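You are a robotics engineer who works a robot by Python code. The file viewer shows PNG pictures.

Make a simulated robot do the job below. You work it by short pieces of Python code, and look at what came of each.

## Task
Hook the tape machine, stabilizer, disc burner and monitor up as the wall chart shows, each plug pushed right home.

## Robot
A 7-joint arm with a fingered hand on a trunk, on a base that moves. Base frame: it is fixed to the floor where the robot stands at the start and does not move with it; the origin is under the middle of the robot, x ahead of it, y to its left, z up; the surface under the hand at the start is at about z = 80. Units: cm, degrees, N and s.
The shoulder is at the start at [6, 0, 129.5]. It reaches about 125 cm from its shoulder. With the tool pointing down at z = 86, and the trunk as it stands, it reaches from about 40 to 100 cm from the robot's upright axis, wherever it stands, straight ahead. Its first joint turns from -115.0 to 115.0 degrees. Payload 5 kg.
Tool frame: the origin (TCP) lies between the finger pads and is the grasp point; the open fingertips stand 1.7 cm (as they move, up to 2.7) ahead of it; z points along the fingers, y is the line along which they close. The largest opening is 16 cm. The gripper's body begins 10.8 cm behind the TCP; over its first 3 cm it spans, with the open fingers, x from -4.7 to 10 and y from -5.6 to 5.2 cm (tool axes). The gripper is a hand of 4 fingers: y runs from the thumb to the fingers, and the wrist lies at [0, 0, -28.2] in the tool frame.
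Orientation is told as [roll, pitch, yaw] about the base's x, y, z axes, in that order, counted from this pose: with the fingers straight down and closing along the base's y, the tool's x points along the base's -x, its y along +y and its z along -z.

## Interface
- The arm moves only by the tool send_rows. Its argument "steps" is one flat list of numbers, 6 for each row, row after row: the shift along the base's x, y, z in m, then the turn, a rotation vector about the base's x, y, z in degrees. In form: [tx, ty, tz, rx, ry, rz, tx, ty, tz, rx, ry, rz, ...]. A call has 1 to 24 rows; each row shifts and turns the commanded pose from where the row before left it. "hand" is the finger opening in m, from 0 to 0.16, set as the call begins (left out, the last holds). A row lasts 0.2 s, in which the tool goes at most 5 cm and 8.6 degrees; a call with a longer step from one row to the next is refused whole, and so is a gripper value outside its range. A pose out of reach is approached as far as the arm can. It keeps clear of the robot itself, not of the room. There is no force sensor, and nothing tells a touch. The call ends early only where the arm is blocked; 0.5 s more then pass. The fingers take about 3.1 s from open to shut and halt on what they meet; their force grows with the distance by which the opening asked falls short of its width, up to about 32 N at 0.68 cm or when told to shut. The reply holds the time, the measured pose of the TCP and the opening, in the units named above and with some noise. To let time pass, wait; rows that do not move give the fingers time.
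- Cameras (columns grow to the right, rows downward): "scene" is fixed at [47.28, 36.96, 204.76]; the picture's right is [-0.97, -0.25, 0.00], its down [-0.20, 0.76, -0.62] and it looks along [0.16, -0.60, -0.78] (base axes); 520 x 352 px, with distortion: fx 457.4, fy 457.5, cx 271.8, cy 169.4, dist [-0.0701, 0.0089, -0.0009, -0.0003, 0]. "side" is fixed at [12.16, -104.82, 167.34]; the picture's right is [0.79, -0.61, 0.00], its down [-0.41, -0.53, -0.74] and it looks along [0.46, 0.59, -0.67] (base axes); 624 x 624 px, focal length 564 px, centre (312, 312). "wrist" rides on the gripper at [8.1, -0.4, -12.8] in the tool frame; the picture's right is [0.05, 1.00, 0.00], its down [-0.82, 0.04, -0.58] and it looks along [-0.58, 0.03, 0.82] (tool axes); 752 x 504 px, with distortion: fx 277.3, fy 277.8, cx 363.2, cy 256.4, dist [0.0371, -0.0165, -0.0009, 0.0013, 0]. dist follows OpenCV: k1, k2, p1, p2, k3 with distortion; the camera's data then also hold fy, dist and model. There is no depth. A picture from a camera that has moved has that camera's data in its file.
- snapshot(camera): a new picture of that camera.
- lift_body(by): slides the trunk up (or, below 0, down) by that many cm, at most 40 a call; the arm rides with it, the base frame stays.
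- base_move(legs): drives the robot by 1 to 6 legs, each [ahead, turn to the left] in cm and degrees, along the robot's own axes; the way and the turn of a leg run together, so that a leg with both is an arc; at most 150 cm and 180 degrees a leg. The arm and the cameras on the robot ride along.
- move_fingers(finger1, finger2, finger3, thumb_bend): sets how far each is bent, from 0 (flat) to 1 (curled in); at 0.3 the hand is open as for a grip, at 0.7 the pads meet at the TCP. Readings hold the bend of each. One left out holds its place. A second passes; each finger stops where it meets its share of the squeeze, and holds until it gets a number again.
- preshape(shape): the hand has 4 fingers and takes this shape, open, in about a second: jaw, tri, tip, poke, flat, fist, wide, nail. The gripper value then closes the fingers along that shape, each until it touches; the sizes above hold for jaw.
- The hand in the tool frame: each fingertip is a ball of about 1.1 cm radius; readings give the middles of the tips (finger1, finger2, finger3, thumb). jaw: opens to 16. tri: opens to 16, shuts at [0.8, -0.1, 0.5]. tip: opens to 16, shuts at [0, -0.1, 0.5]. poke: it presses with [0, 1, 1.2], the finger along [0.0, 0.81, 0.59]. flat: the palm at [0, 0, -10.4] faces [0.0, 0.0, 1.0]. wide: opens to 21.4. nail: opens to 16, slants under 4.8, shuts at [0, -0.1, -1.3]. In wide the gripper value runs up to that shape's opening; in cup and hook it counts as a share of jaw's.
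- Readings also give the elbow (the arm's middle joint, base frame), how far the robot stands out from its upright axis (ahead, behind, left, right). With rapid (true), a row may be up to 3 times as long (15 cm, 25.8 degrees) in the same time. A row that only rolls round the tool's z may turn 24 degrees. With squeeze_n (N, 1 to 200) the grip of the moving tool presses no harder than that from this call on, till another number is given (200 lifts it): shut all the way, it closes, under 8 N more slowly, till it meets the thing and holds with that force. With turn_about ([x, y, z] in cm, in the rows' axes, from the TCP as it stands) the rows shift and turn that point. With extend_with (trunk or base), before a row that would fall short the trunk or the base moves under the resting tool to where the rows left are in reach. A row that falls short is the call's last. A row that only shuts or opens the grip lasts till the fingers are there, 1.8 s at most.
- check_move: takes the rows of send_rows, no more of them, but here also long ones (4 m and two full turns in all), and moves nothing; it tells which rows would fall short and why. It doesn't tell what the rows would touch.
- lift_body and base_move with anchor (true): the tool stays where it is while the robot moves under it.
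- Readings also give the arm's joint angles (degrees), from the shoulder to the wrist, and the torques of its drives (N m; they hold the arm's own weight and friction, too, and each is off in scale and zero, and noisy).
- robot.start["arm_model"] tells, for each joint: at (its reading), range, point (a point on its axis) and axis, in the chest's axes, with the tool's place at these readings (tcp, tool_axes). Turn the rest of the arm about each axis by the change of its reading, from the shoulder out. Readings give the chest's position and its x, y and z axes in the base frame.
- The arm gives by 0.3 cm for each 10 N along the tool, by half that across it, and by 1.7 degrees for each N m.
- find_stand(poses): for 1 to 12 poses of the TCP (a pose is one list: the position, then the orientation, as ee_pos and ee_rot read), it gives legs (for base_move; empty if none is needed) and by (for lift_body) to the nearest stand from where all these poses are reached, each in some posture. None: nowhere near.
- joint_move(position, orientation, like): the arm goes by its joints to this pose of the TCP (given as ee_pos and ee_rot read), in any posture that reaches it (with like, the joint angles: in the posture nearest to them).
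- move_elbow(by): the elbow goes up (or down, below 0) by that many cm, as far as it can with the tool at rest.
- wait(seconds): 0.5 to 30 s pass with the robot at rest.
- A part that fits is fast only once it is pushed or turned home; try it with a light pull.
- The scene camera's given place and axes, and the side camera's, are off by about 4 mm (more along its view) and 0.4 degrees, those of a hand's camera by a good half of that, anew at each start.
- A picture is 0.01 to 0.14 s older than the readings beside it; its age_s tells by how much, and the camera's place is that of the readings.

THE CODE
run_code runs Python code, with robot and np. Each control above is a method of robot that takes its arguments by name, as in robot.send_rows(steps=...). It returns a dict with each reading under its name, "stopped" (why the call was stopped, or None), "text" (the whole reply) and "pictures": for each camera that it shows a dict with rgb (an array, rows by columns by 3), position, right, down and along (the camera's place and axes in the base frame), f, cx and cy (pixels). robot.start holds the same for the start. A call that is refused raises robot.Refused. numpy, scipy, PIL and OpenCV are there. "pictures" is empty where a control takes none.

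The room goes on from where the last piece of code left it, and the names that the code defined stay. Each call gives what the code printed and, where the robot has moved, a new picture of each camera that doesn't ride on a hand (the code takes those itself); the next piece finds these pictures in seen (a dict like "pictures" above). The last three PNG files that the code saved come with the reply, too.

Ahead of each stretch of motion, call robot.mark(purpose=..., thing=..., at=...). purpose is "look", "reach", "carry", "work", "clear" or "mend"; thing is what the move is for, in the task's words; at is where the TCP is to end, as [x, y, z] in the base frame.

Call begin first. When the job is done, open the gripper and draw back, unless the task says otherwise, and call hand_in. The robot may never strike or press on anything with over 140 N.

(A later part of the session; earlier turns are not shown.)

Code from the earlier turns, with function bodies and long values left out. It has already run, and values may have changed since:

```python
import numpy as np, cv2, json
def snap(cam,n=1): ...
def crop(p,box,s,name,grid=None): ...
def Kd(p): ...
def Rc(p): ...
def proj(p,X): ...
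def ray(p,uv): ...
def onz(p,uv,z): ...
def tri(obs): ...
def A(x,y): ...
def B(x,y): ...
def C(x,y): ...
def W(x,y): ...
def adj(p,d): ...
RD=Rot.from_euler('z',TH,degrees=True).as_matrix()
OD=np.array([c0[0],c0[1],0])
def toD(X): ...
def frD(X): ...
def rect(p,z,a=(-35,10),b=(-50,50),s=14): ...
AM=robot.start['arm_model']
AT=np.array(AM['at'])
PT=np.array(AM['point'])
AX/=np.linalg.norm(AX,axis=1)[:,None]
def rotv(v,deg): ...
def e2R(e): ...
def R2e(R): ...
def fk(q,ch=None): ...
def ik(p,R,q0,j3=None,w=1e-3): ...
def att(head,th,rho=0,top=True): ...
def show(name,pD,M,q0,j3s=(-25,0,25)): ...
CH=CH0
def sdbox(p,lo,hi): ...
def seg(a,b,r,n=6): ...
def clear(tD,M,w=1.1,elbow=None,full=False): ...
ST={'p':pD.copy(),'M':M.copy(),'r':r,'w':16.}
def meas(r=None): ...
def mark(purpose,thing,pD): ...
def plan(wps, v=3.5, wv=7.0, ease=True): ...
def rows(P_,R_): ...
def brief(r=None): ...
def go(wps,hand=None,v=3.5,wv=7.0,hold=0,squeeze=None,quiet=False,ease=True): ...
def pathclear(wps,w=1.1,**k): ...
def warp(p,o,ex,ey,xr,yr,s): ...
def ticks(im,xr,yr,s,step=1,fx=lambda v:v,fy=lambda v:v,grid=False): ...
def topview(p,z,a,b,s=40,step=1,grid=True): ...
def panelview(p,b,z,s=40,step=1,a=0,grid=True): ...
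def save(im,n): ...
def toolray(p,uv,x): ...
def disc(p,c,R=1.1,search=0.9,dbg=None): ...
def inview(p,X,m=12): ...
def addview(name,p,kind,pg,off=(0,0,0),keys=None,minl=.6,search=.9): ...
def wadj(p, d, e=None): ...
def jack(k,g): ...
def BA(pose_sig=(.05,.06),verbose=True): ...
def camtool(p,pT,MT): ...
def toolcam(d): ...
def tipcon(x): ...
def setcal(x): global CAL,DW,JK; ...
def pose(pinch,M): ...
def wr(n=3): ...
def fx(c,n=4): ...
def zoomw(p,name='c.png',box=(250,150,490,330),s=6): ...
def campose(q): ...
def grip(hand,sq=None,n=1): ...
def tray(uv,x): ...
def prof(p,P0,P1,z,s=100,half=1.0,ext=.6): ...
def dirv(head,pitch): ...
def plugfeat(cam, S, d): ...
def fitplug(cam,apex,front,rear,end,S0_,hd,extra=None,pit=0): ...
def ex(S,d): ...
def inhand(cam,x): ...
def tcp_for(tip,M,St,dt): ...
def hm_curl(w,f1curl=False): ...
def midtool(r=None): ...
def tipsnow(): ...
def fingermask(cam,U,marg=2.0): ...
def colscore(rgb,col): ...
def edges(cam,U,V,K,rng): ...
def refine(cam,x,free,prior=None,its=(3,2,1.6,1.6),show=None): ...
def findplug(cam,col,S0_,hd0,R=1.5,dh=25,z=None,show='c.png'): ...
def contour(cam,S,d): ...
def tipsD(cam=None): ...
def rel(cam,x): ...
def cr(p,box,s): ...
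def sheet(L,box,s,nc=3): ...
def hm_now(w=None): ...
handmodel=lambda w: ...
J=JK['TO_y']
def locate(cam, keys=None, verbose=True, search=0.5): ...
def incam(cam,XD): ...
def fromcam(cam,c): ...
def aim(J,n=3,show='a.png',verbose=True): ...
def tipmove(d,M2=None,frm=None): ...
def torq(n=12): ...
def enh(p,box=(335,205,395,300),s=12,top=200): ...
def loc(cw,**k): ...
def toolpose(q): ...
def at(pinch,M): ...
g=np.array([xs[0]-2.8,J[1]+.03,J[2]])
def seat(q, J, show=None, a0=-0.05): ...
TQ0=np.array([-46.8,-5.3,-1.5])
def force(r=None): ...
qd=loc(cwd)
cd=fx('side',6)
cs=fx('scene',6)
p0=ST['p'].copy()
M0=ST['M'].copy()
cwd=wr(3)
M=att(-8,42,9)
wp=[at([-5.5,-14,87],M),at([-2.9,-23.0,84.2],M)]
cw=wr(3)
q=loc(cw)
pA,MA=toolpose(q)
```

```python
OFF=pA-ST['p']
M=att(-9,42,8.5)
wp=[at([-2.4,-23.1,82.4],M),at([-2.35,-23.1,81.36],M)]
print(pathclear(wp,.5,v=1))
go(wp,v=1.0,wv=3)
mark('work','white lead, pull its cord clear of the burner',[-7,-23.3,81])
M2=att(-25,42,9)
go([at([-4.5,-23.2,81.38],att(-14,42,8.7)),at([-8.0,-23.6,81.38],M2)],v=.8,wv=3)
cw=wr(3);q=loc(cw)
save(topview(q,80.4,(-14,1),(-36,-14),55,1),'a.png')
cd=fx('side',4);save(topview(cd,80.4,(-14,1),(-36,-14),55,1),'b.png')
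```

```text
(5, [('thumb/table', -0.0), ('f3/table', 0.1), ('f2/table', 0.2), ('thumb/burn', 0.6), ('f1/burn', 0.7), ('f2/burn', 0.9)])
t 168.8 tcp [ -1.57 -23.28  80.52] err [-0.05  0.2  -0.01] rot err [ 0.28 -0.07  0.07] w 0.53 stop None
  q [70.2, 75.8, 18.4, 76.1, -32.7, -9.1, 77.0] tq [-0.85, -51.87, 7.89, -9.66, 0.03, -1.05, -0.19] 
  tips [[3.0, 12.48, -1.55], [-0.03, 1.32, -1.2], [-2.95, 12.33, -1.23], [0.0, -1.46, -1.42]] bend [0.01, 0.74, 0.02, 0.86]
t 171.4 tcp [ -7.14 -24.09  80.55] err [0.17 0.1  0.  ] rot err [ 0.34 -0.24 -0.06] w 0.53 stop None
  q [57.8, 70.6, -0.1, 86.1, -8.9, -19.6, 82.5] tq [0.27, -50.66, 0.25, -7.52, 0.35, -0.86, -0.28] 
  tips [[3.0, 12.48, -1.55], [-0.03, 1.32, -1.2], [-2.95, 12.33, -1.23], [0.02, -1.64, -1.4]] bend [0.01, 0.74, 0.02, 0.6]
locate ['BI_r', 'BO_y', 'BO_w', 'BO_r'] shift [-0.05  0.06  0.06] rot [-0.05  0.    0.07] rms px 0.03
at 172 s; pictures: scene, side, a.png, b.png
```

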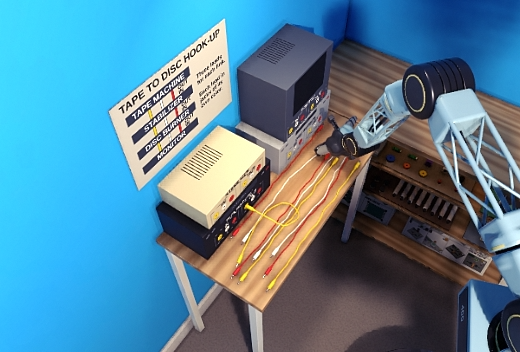

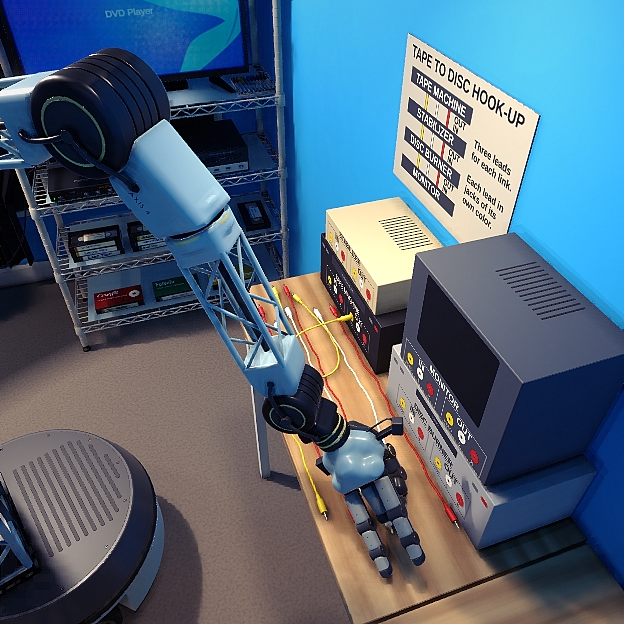

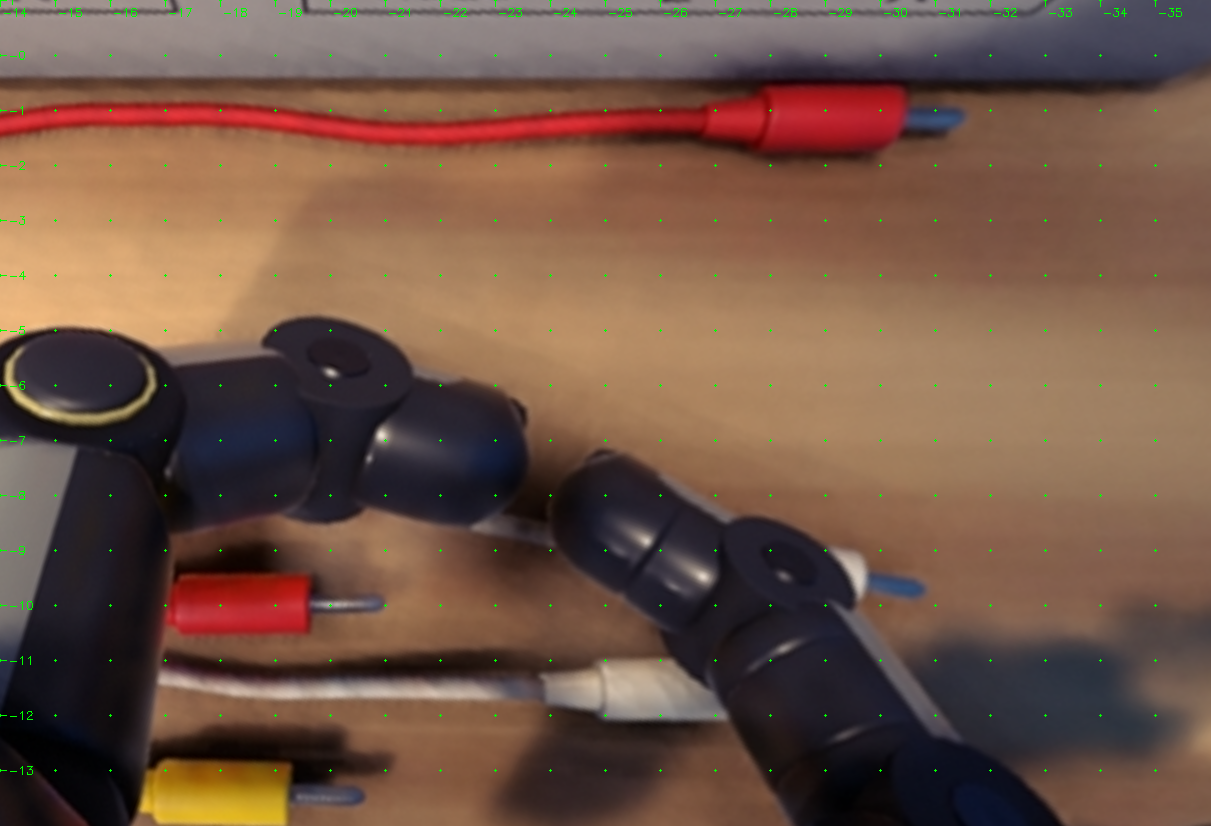

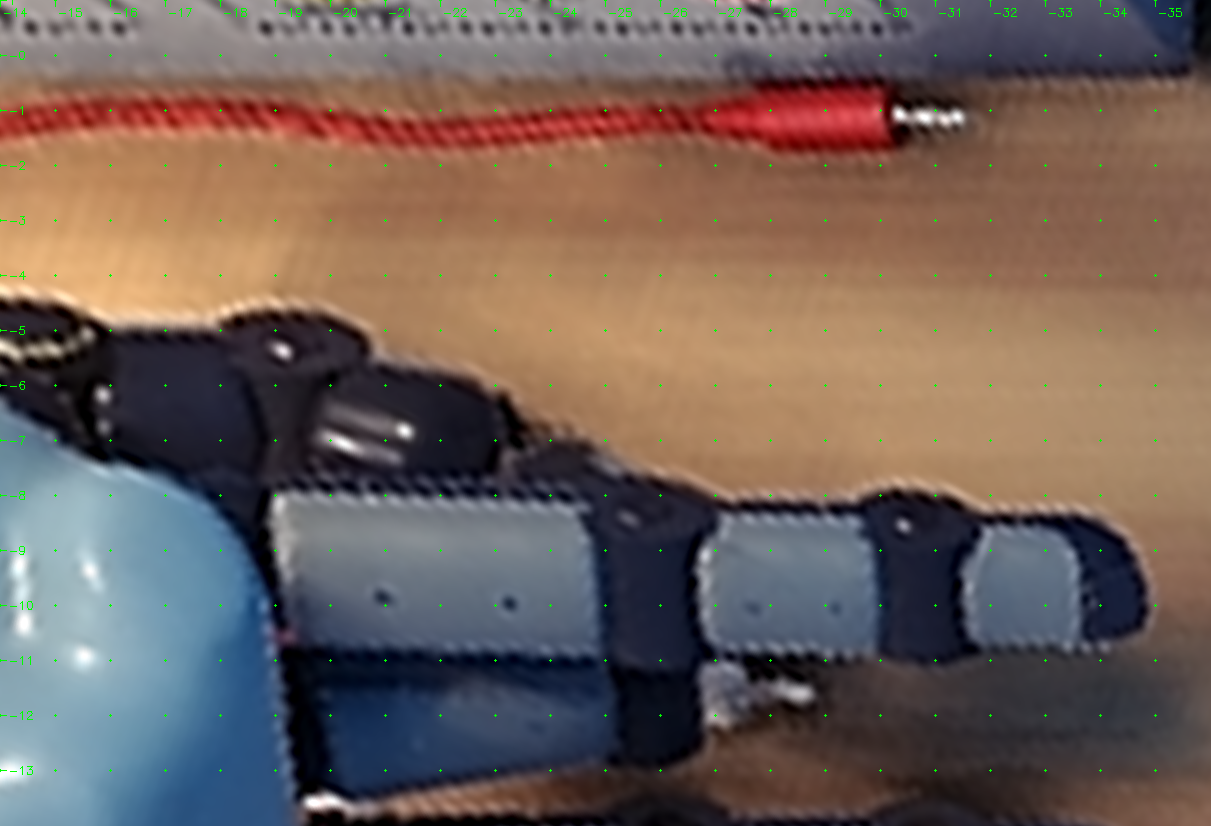

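```python
M=att(-80,42,9)
mark('reach','white lead, plug for tape machine OUT',[-8.8,-28,81])
wp=[at([-7.7,-24.2,82.9],att(-32,42,9)),at([-8.6,-27.0,84.2],M)]
print(pathclear(wp,1.5,v=2,wv=7))
go(wp,v=2,wv=7,hand=1.45)
cw=wr(3);q=loc(cw);pA,MA=toolpose(q);print('pinch',pA+MA@midtool(),'off',pA-ST['p'])
save(topview(q,80.55,(-18,1),(-38,-16),50,1),'a.png')
x=findplug(q,'w',(-9.3,-29.6),-100,R=1.0,show='c.png')
```

```text
(10, [('thumb/table', 0.7), ('thumb/burn', 0.7), ('f3/table', 1.1), ('f2/table', 1.2), ('palm/burn', 2.4), ('palm/mon', 2.4)])
t 173.9 tcp [ -8.65 -27.6   83.15] err [ 0.05  0.23 -0.22] rot err [ 0.26  0.06 -0.19] w 1.45 stop None
  q [18.3, 92.6, -61.5, 69.8, 47.1, 26.3, 125.4] tq [-1.25, -51.6, -16.35, -2.26, -0.59, -1.02, -0.11] 
  tips [[3.0, 12.48, -1.55], [-0.05, 1.79, -1.21], [-2.95, 12.33, -1.23], [0.03, -1.95, -1.45]] bend [0.01, 0.72, 0.02, 0.57]
locate ['BO_w', 'BO_r'] shift [ 0.19  0.02 -0.  ] rot [ 0.   -0.06  0.03] rms px 0.03
pinch [ -8.55 -26.63  84.3 ] off [ 0.08  0.28 -0.03]
plug w [  -9.75  -29.54   80.61 -102.01    0.  ] score 0.85 {'body': 0.05, 'rear': -0.32, 'apex': -0.55, 'rel': 0.16, 'pin': -0.12, 'front': 0.13}
at 174 s; pictures: scene, side, a.png, c.png
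```

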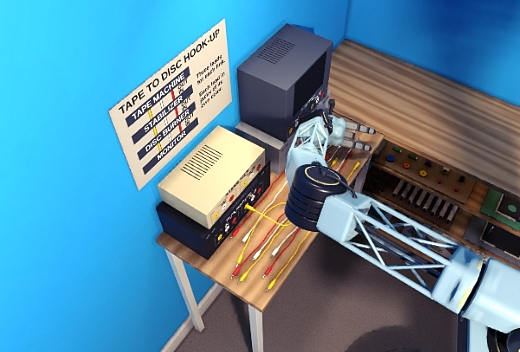

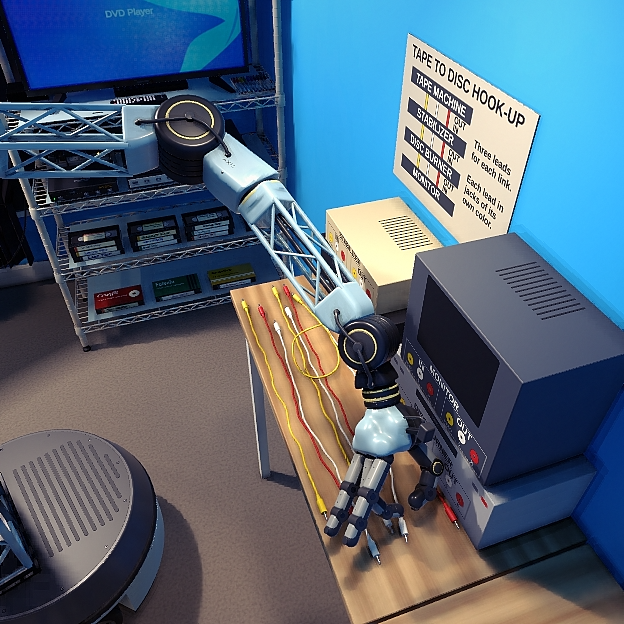

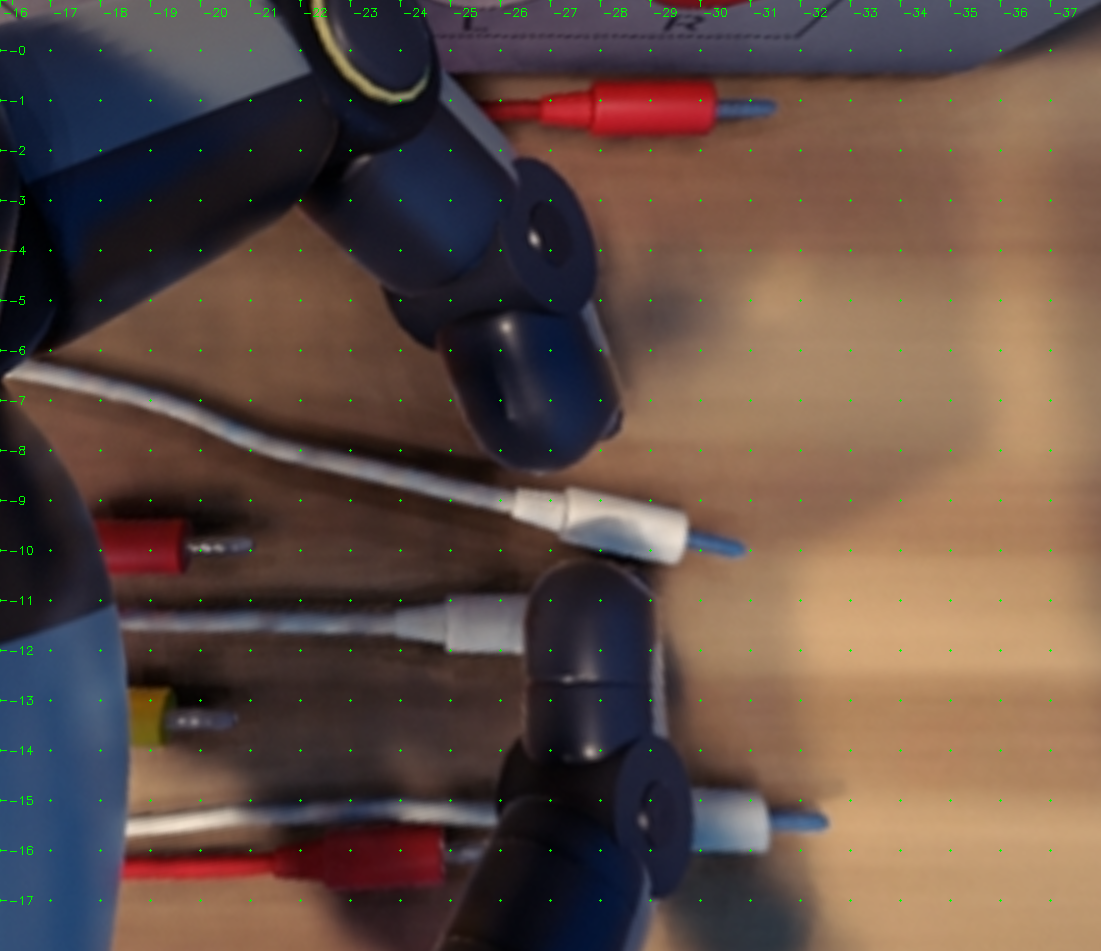

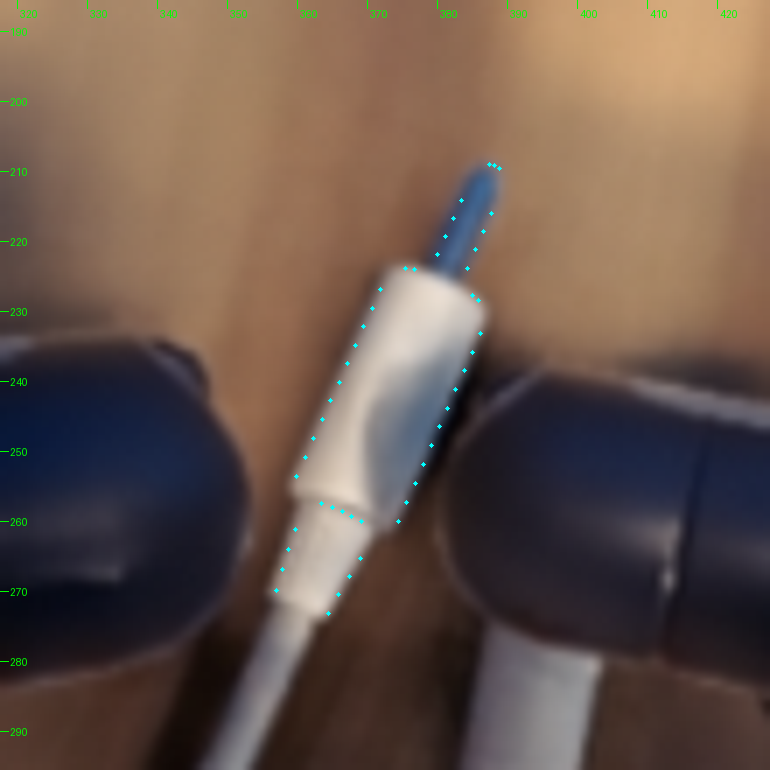

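```python
print(CH,PT,AX,AT,[j['range'] for j in AM['joints']] if 'joints' in AM else AM.keys(),RD,OD)
print(ST['r']['elbow'],toD(ST['r']['elbow']),ST['r']['stands out'],ST['r']['robot x, y, heading'])
Lu=np.linalg.norm(PT[3]-PT[1]);Lf=np.linalg.norm(PT[5]-PT[3]);print(Lu,Lf)
P=[('pickR',[-9,-27,81.3],att(-90,42,9)),('R-60',[-9,-27,83],att(-60,42,9)),('R-30',[-8,-25,84],att(-35,42,9)),('R9',[-20,-20,84],att(-35,42,9)),('BO',[-3,-29,85.5],att(-3,41,12)),('BI',[-3,-12,85.5],att(-3,41,12)),('TO',[-3,12,85.5],att(-3,41,-4)),
   ('MI',[-3,-15,97.5],att(-3,41,14)),('SO',[-3,12,97.5],att(-3,41,14)),('SI',[-3,30,97.5],att(-3,41,20)),('pickL',[-16,22,81.3],att(90,42,9)),('L45',[-13,30,81.3],att(45,42,9)),('L30',[-13,30,81.3],att(25,42,9))]
for ba,bb,dz in ((-83.6,29.4,0),(-72,15,0),(-68,10,0),(-66,15,0),(-66,15,10),(-68,8,10),(-64,20,8)):
    out=[]
    for n,p,M in P:
        w=pose(p,M)[0]+M@[0,0,-28.2];u=np.array([w[0]-ba,w[1]-bb,0]);u/=np.linalg.norm(u);s=np.array([ba,bb,129.5+dz])+6*np.array([.97,-.25,0])
        v=w-s;D=np.linalg.norm(v);v/=D;up=np.array([0,0,1])-v*v[2];up/=np.linalg.norm(up)
        c=(Lu**2-Lf**2+D*D)/(2*D);e=s+v*c+up*np.sqrt(max(Lu**2-c*c,0));f=(w-e)/Lf
        out.append('%s %d'%(n,np.degrees(np.arccos(f@M[:,2]))))
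    print(ba,bb,dz,out)
```

```text
[ -0.07  -0.01 129.47] [[  6.     0.02  -9.99]
 [  6.     0.02   0.01]
 [  7.76  -7.91  12.59]
 [ 14.33 -29.24  39.81]
 [ 23.28 -41.05  35.74]
 [ 41.06 -61.11  19.52]
 [ 41.07 -61.11  12.52]] [[ 0.   -0.   -1.  ]
 [ 0.98  0.22  0.  ]
 [ 0.12 -0.53  0.84]
 [ 0.81  0.54  0.23]
 [ 0.57 -0.64 -0.52]
 [ 0.75  0.66  0.  ]
 [ 0.    0.   -1.  ]] [  77.48   32.86   24.55   91.68  -15.22   58.77 -138.47] dict_keys(['at', 'range', 'point', 'axis', 'slides', 'tcp', 'tool_axes']) [[ 0.95  0.32  0.  ]
 [-0.32  0.95 -0.  ]
 [-0.    0.    1.  ]] [ 69.67 -54.74   0.  ]
[52.21, -19.51, 124.92] [-27.89  27.72 124.92] [64.9, 31.0, 35.0, 79.8] [0.28, -0.21, 0.1]
50.095673465879266 46.28038353341511
-83.6 29.4 0 ['pickR 47', 'R-60 25', 'R-30 15', 'R9 29', 'BO 17', 'BI 18', 'TO 25', 'MI 12', 'SO 20', 'SI 28', 'pickL 50', 'L45 39', 'L30 42']
-72 15 0 ['pickR 43', 'R-60 35', 'R-30 35', 'R9 51', 'BO 27', 'BI 36', 'TO 40', 'MI 27', 'SO 33', 'SI 36', 'pickL 42', 'L45 52', 'L30 54']
-68 10 0 ['pickR 42', 'R-60 39', 'R-30 42', 'R9 59', 'BO 33', 'BI 42', 'TO 45', 'MI 32', 'SO 36', 'SI 38', 'pickL 43', 'L45 56', 'L30 57']
-66 15 0 ['pickR 41', 'R-60 38', 'R-30 41', 'R9 58', 'BO 32', 'BI 42', 'TO 47', 'MI 32', 'SO 39', 'SI 39', 'pickL 42', 'L45 60', 'L30 62']
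-66 15 10 ['pickR 41', 'R-60 41', 'R-30 45', 'R9 62', 'BO 35', 'BI 47', 'TO 52', 'MI 40', 'SO 47', 'SI 43', 'pickL 43', 'L45 62', 'L30 65']
-68 8 10 ['pickR 42', 'R-60 42', 'R-30 47', 'R9 63', 'BO 38', 'BI 48', 'TO 49', 'MI 42', 'SO 43', 'SI 40', 'pickL 44', 'L45 58', 'L30 58']
-64 20 8 ['pickR 40', 'R-60 40', 'R-30 43', 'R9 59', 'BO 33', 'BI 45', 'TO 53', 'MI 38', 'SO 49', 'SI 45', 'pickL 41', 'L45 64', 'L30 70']
at 174 s; pictures: none, as the robot has not moved
```

```python
OFF=pA-ST['p']
M=att(-80,42,8.5)
wp=[at([-9.55,-29.9,82.9],M),at([-9.6,-30.1,81.36],M)]
wp2=[at([-8.45,-29.6,81.36],M),at([-8.3,-27.6,81.36],M)]
print(pathclear(wp+wp2,1.45,v=1))
go(wp,v=1.1,quiet=True)
go(wp2,v=.6)
cw=wr(3);q=loc(cw);pA,MA=toolpose(q);print('pinch',pA+MA@midtool(),'off',pA-ST['p'])
zoomw(cw,'a.png',(290,180,450,320),6)
x=findplug(q,'w',(-8.6,-29.6),-92,R=1.0,show='c.png');rel(q,x)
```

```text
(11, [('thumb/table', -0.1), ('f3/table', 0.1), ('f2/table', 0.3), ('thumb/burn', 0.6), ('palm/burn', 2.3), ('palm/mon', 2.4)])
t 177.8 tcp [ -8.65 -28.63  80.69] err [-0.11  0.12  0.19] rot err [ 0.04 -0.36 -0.26] w 1.49 stop None
  q [19.9, 95.0, -61.3, 67.0, 47.4, 25.2, 127.1] tq [-2.91, -44.84, -9.86, -2.87, 0.09, 0.71, -0.35] 
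  tips [[3.0, 12.48, -1.55], [-0.05, 1.79, -1.21], [-2.95, 12.33, -1.23], [0.06, -2.08, -1.34]] bend [0.01, 0.72, 0.02, 0.57]
locate ['BO_y', 'BO_w', 'BO_r'] shift [ 0.03 -0.03  0.09] rot [-0.04 -0.02  0.03] rms px 0.02
pinch [ -8.44 -27.72  81.63] off [-0.03  0.15  0.21]
plug w [  -9.26  -28.35   80.61 -109.61    0.  ] score 0.62 {'body': 0.25, 'rear': -0.91, 'apex': -0.31, 'rel': 0.16, 'pin': 0.16, 'front': 0.46}
   thumb behind shoulder 1.85  left 2.19  above 0.75
   finger behind shoulder -0.05  left -1.17  above 1.12
at 178 s; pictures: scene, side, a.png, c.png
```

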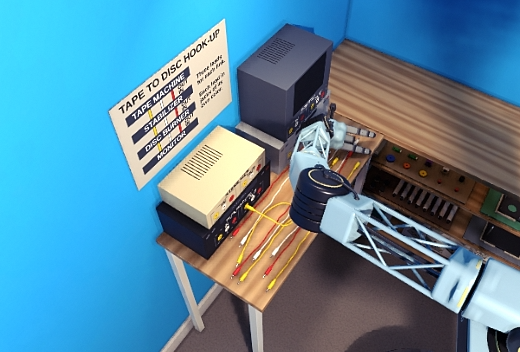

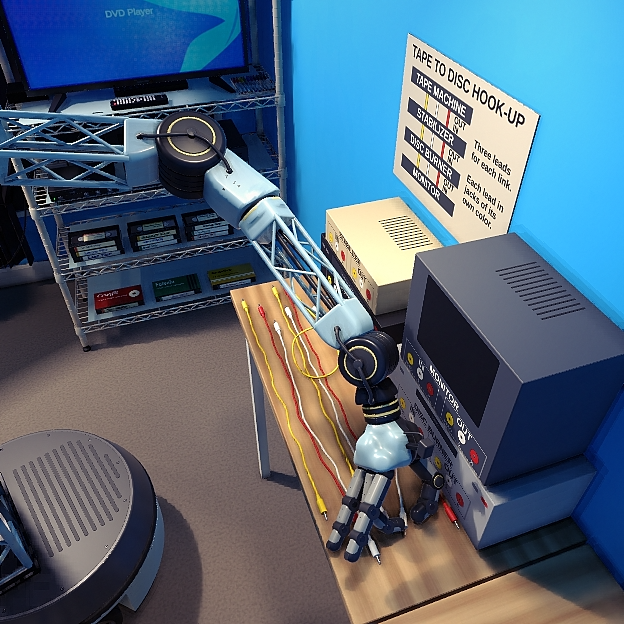

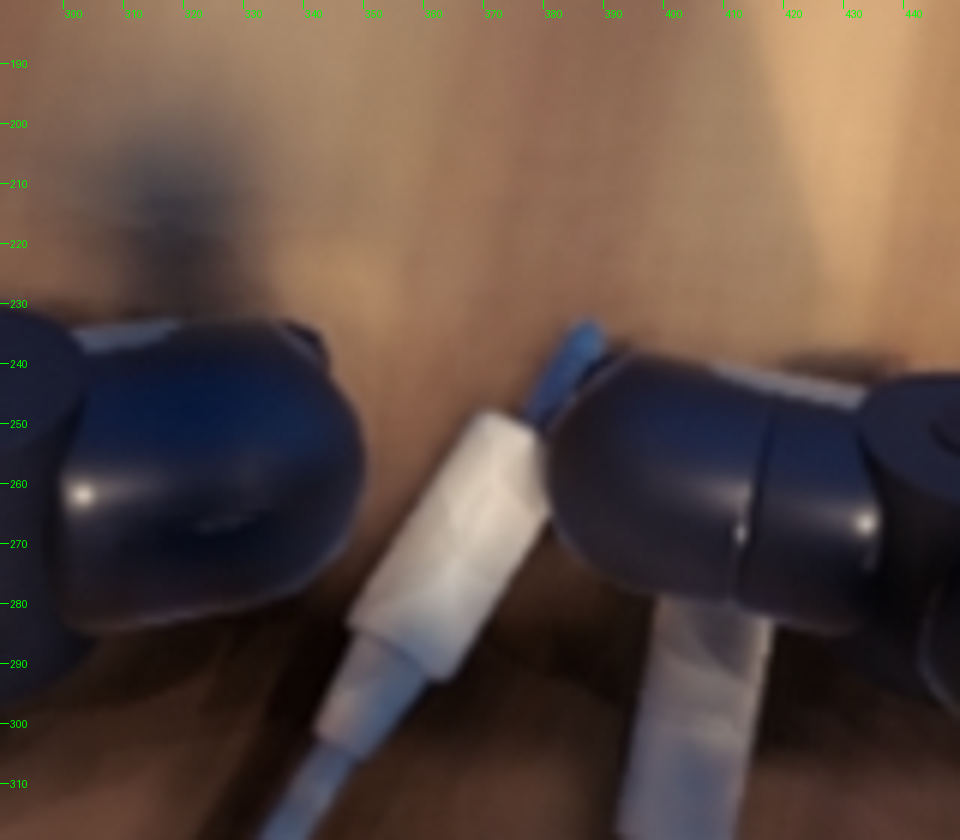

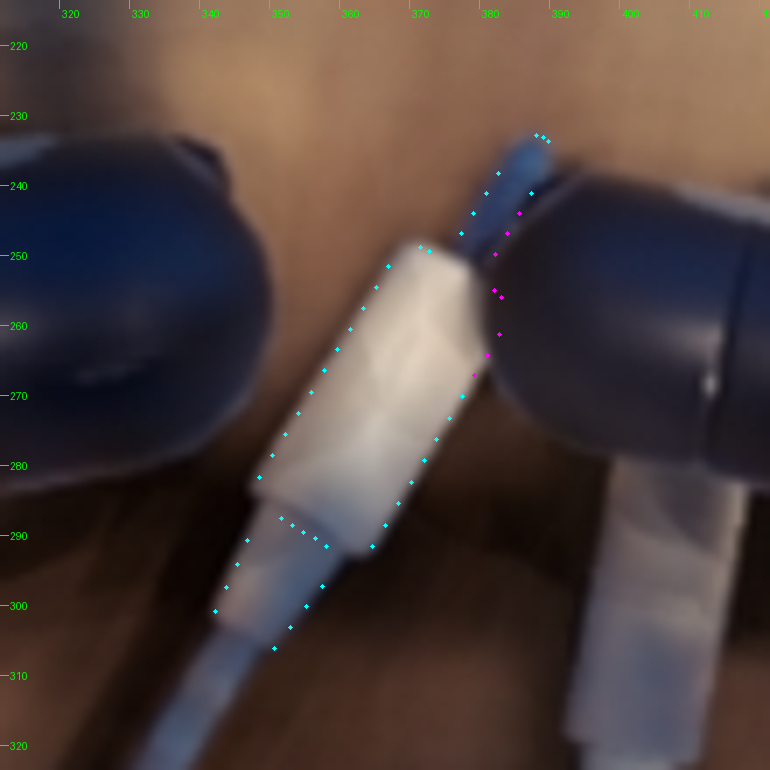

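```python
for h in (-82,-85,-88):
    print(h,clear(*pose([-8.45,-26.6,81.3],att(h,42,8.5)),w=1.1,full=True)[3:])
OFF=np.array([0.0,.2,0])
M=att(-86,42,8.5)
go([at([-8.5,-27.7,82.5],att(-82,42,8.5)),at([-8.48,-26.55,82.5],M),at([-8.46,-26.5,81.33],M)],v=.7,wv=3,hand=1.1)
cw=wr(3);q=loc(cw);pA,MA=toolpose(q);print('pinch',pA+MA@midtool(),'off',pA-ST['p'])
zoomw(cw,'a.png',(290,180,450,320),6)
x=findplug(q,'w',(-9.2,-28.4),-105,R=1.0,show='c.png');rel(q,x)
```

```text
-82 [('thumb/burn', 0.6), ('wrist/mon', 2.0), ('palm/burn', 2.1), ('palm/mon', 2.2), ('neck/mon', 3.8)]
-85 [('thumb/burn', 0.4), ('wrist/mon', 1.1), ('palm/burn', 1.7), ('palm/mon', 1.8), ('neck/mon', 2.9)]
-88 [('f2/table', 0.1), ('thumb/burn', 0.2), ('palm/burn', 1.3), ('palm/mon', 1.4), ('neck/mon', 1.9)]
t 179.5 tcp [ -8.75 -27.57  80.73] err [-0.04 -0.02  0.29] rot err [ 0.06 -0.12 -0.16] w 1.1 stop None
  q [18.7, 97.7, -65.5, 64.1, 46.5, 32.8, 136.1] tq [-1.4, -46.95, -11.53, 0.18, -0.09, 0.23, -0.02] 
  tips [[3.0, 12.21, -1.29], [0.09, 1.63, -1.19], [-3.06, 12.38, -1.46], [0.03, -1.74, -1.37]] bend [0.02, 0.72, 0.02, 0.58]
locate ['BO_y', 'BO_w', 'BO_r'] shift [ 0.09 -0.09 -0.01] rot [-0.06 -0.02  0.04] rms px 0.02
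pinch [ -8.57 -26.61  81.62] off [-0.    0.13  0.21]
plug w [  -8.98  -27.72   80.61 -109.39    0.  ] score 0.66 {'body': 0.1, 'rear': -0.05, 'apex': -0.51, 'rel': 0.24, 'pin': -0.12, 'front': 0.27}
   thumb behind shoulder 1.99  left 1.41  above 0.82
   finger behind shoulder 0.52  left -1.61  above 1.22
at 180 s; pictures: scene, side, a.png, c.png
```

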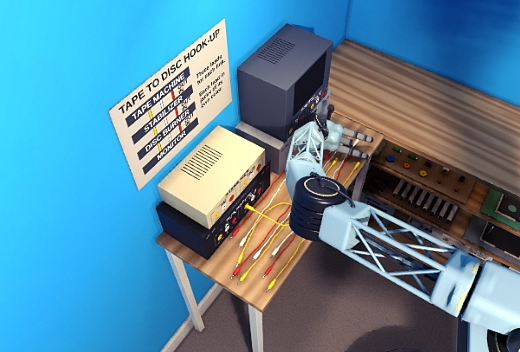

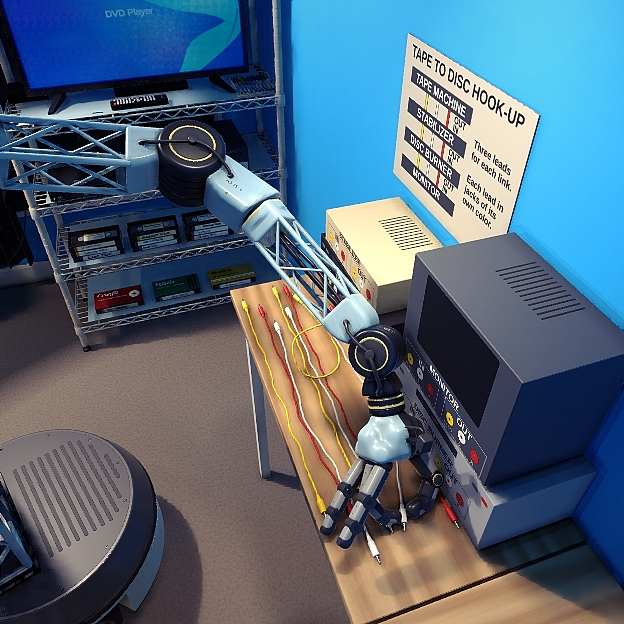

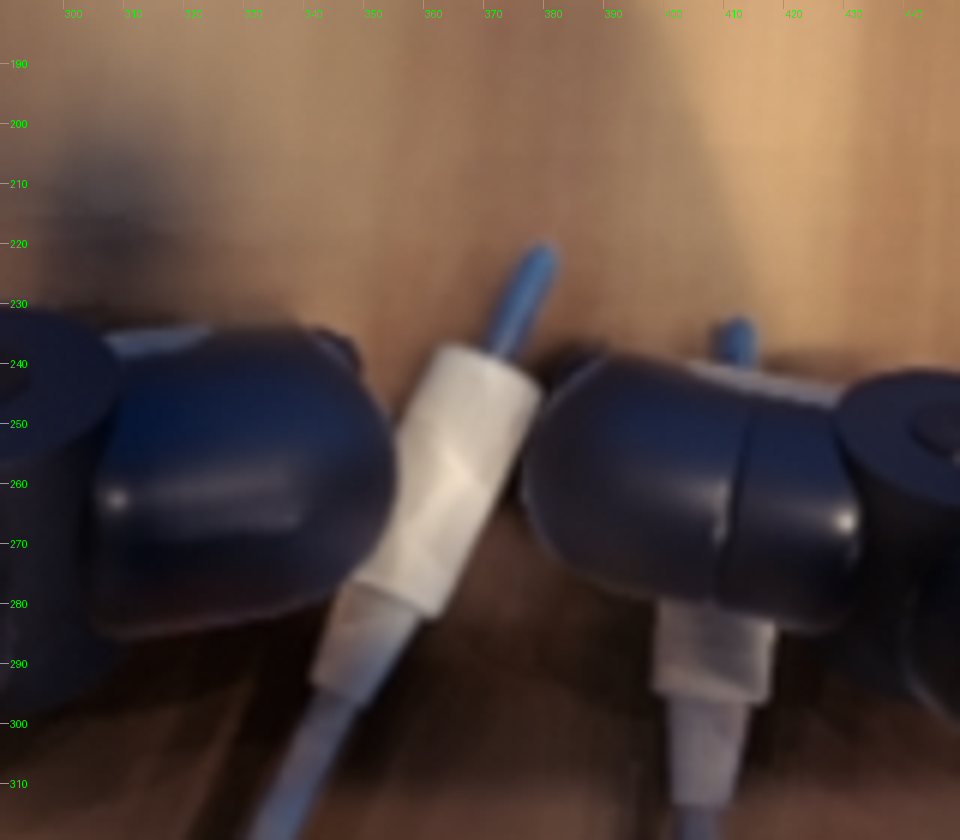

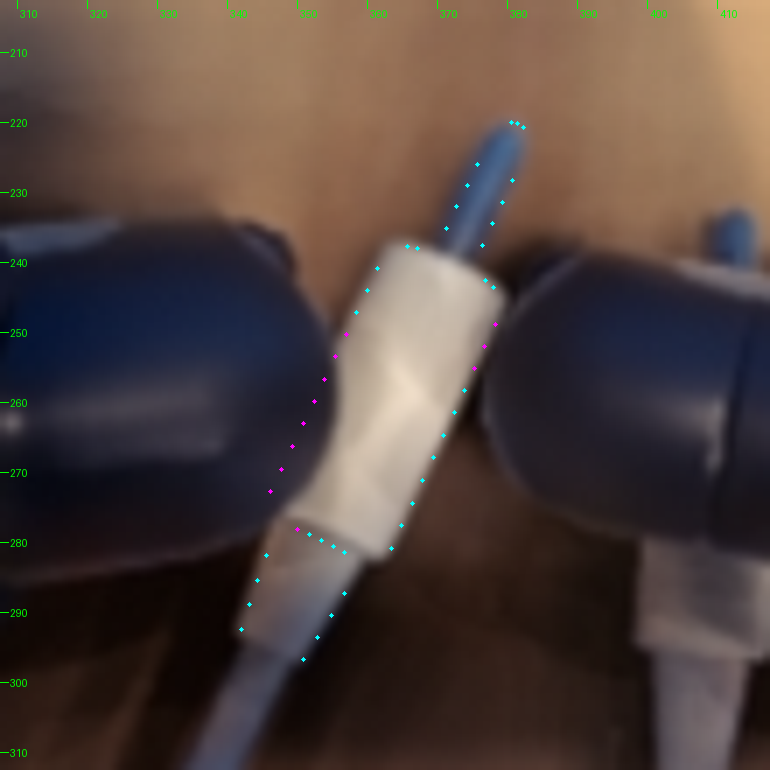

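```python
go([(ST['p']+[0,0.15,.1],ST['M'])],quiet=True)
grip(0,6)
M=att(-85,42,8.5)
go([at([-8.5,-27.5,81.9],M),at([-8.5,-30.3,81.9],M),at([-8.5,-30.6,81.4],M)],v=1.0)
cw=wr(3);q=loc(cw);pA,MA=toolpose(q);print('pinch',pA+MA@midtool(),'off',pA-ST['p'])
zoomw(cw,'a.png',(290,180,450,320),6)
```

```text
t 181.7 tcp [ -8.6  -27.28  80.68] err [0.1  0.12 0.14] rot err [ 0.13  0.05 -0.39] w 0.44 stop None
  q [18.5, 97.6, -65.5, 64.2, 46.5, 32.9, 136.2] tq [0.12, -48.45, -13.21, -1.23, -0.26, -0.4, -0.14] 
  tips [[3.01, 12.04, -0.94], [0.04, 1.14, -1.19], [-3.04, 12.21, -1.21], [-0.03, -1.48, -1.41]] bend [0.05, 0.74, 0.04, 0.6]
t 183.7 tcp [ -8.53 -31.33  80.79] err [0.2  0.33 0.28] rot err [-0.03  1.63 -0.58] w 0.37 stop None
  q [23.4, 98.9, -67.2, 57.7, 44.6, 35.4, 136.1] tq [2.54, -45.63, -11.35, -0.17, 0.21, -0.67, 0.25] 
  tips [[2.94, 9.42, 0.35], [0.04, 1.14, -1.19], [-3.01, 10.64, -0.12], [-0.03, -1.48, -1.41]] bend [0.27, 0.74, 0.18, 0.85]
locate: too few [('BO_w', array([138.11, 362.89]))]
pinch [ -8.29 -30.38  81.73] off [0.17 0.39 0.3 ]
at 184 s; pictures: scene, side, a.png
```

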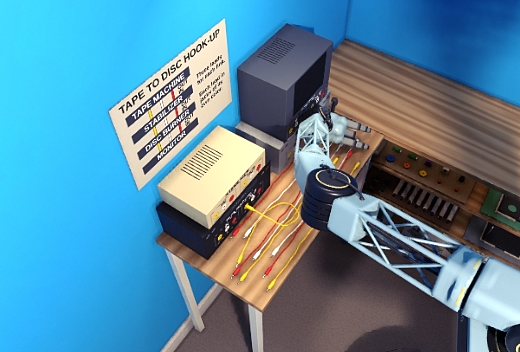

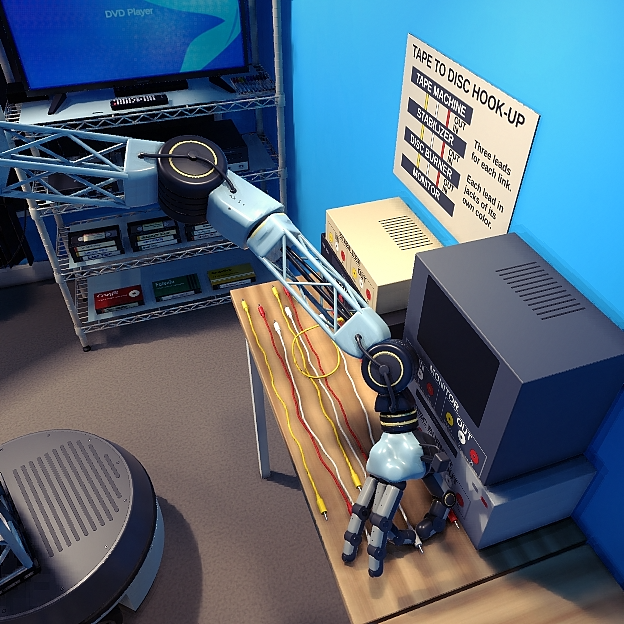

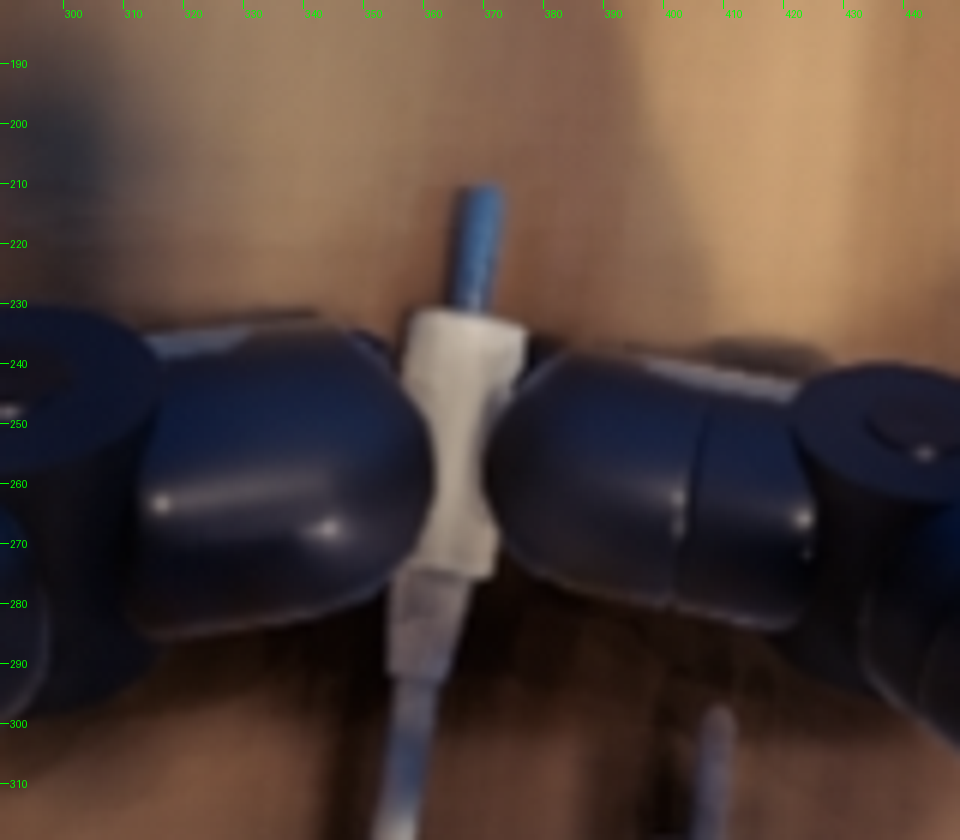

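```python
grip(1.45,200)
OFF=np.array([0.03,.2,0.0])
M=att(-86,42,8.3)
go([at([-8.5,-29.85,81.5],M),at([-8.5,-29.8,81.3],M)],v=.5)
cw=wr(3);q=loc(cw);pA,MA=toolpose(q);print('pinch',pA+MA@midtool(),'off',pA-ST['p'])
zoomw(cw,'a.png',(290,180,450,320),6)
x=findplug(q,'w',(-8.5,-32),-95,R=1.0,show='c.png');rel(q,x)
```

```text
t 185.2 tcp [ -8.85 -31.52  80.69] err [-0.12  0.14  0.18] rot err [-0.08  1.39 -0.28] w 1.39 stop None
  q [23.4, 98.7, -66.8, 58.2, 44.8, 34.5, 135.5] tq [-0.39, -49.79, -11.31, -1.95, 0.53, -0.88, 0.23] 
  tips [[3.0, 9.6, 0.25], [-0.06, 1.68, -1.2], [-3.02, 10.99, -0.33], [0.02, -2.04, -1.36]] bend [0.26, 0.72, 0.15, 0.57]
t 186.1 tcp [ -8.77 -30.81  80.87] err [-0.    0.05  0.46] rot err [0.13 1.56 0.59] w 1.48 stop None
  q [22.7, 98.3, -66.2, 59.3, 44.9, 34.3, 135.1] tq [-2.54, -47.16, -7.96, -2.58, 1.54, 0.23, 0.73] 
  tips [[3.0, 9.6, 0.25], [-0.06, 1.68, -1.2], [-3.0, 10.82, -0.2], [0.0, -2.11, -1.37]] bend [0.26, 0.72, 0.16, 0.56]
locate ['BO_w', 'BO_r'] shift [-0.   -0.03  0.09] rot [-0.03 -0.01  0.04] rms px 0.03
pinch [ -8.48 -29.94  81.73] off [-0.    0.02  0.44]
plug w [ -8.51 -32.09  80.61 -91.66   0.  ] score 0.82 {'body': 0.01, 'rear': -0.15, 'apex': -0.59, 'rel': 0.23, 'pin': -0.15, 'front': 0.14}
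   thumb behind shoulder 2.44  left 1.83  above 0.79
   finger behind shoulder 1.96  left -1.90  above 1.27
at 186 s; pictures: scene, side, a.png, c.png
```

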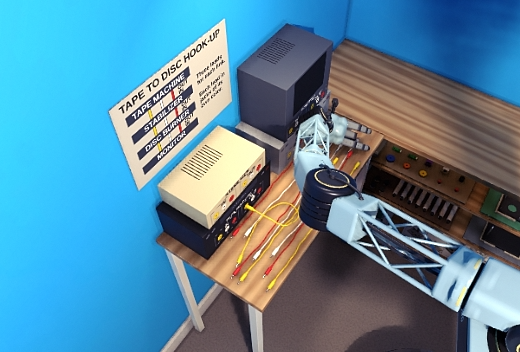

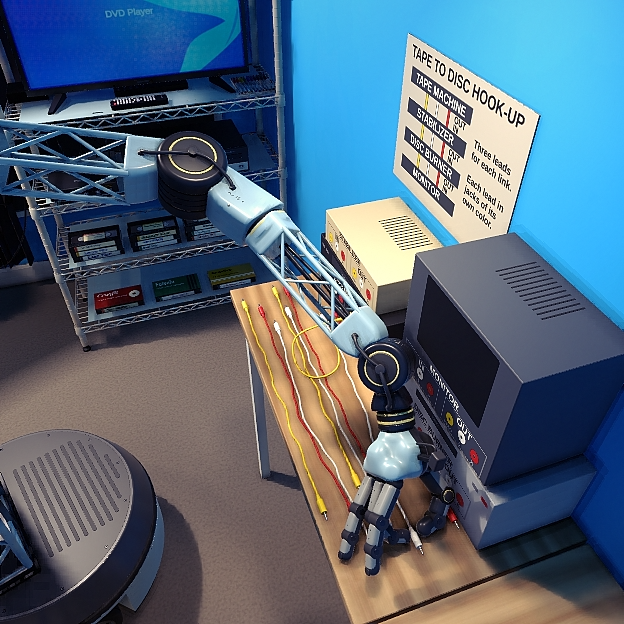

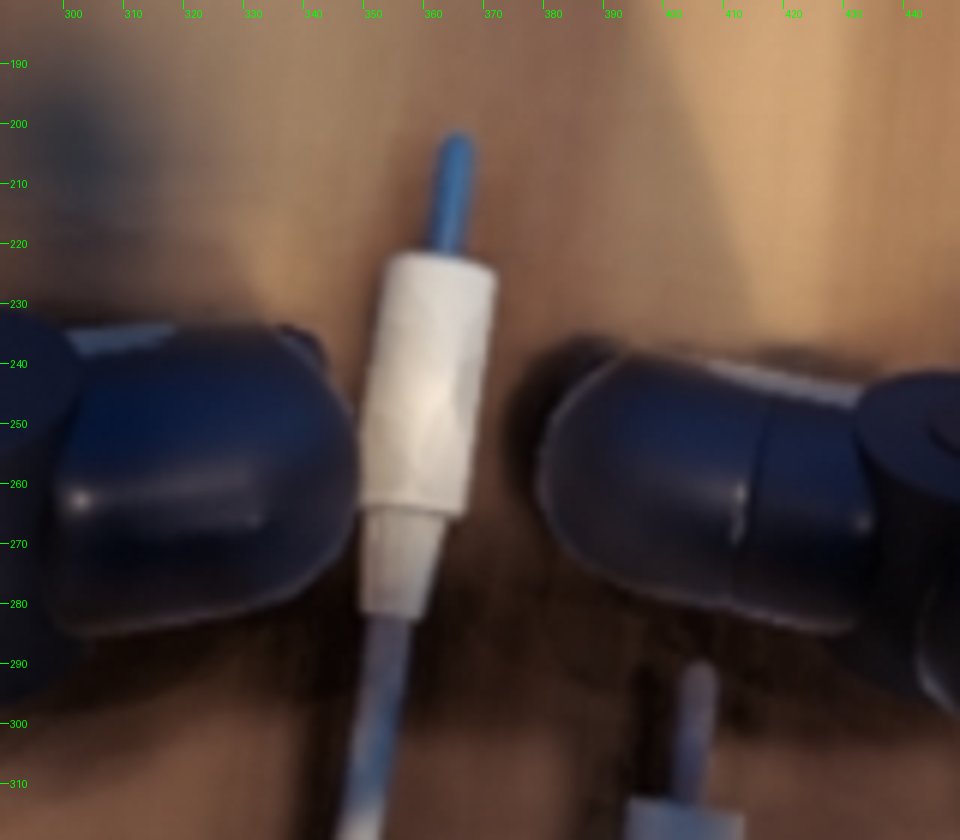

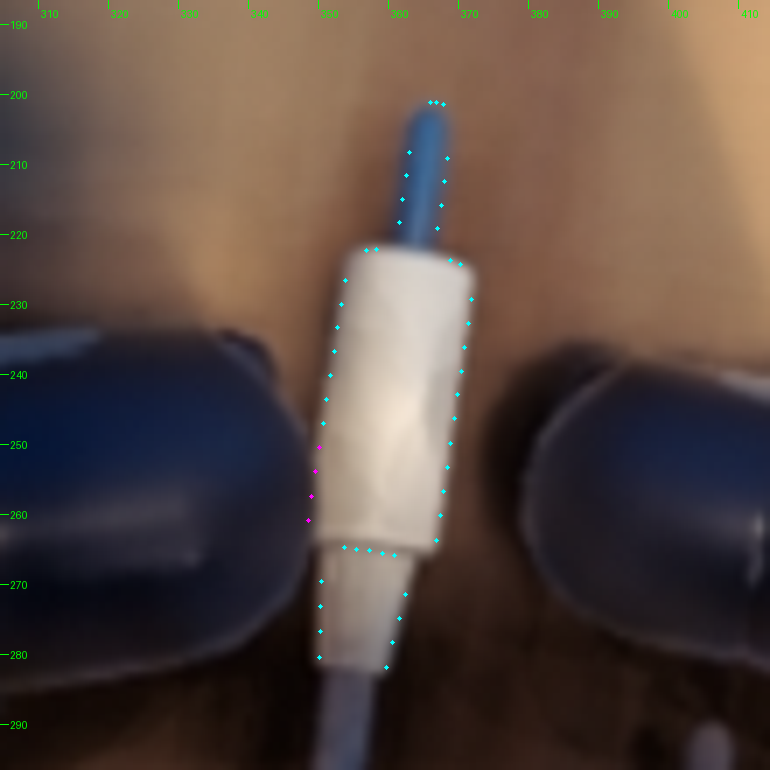

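```python
ST['r']=robot.move_fingers(finger1=0.0,finger3=0.0);brief()
cw=wr(3);q=loc(cw,verbose=False);pA,MA=toolpose(q);print('pinch',pA+MA@midtool(),'off',pA-ST['p'])
x=findplug(q,'w',x[:2],x[3],R=.5,show='c.png');rel(q,x)
```

```text
t 187.4 tcp [ -8.76 -30.9   80.55] err [ 0.01 -0.04  0.14] rot err [ 0.22 -0.27 -0.03] w 13.41 stop None
  q [22.5, 98.1, -65.8, 60.1, 45.9, 33.0, 135.7] tq [-2.59, -49.65, -12.19, -3.19, -0.12, -0.3, -0.16] 
  tips [[2.94, 12.64, -1.56], [-0.06, 1.68, -1.2], [-2.96, 12.47, -1.57], [0.06, -2.03, -1.49]] bend [0.0, 0.72, 0.0, 0.57]
pinch [ -8.45 -29.8   81.57] off [0.08 0.13 0.2 ]
plug w [ -8.52 -32.08  80.61 -91.76   0.  ] score 0.86 {'body': 0.01, 'rear': -0.3, 'apex': -0.83, 'rel': 0.2, 'pin': -0.2, 'front': 0.05}
   thumb behind shoulder 2.54  left 1.80  above 0.84
   finger behind shoulder 2.07  left -1.89  above 1.06
at 187 s; pictures: scene, side, c.png
```

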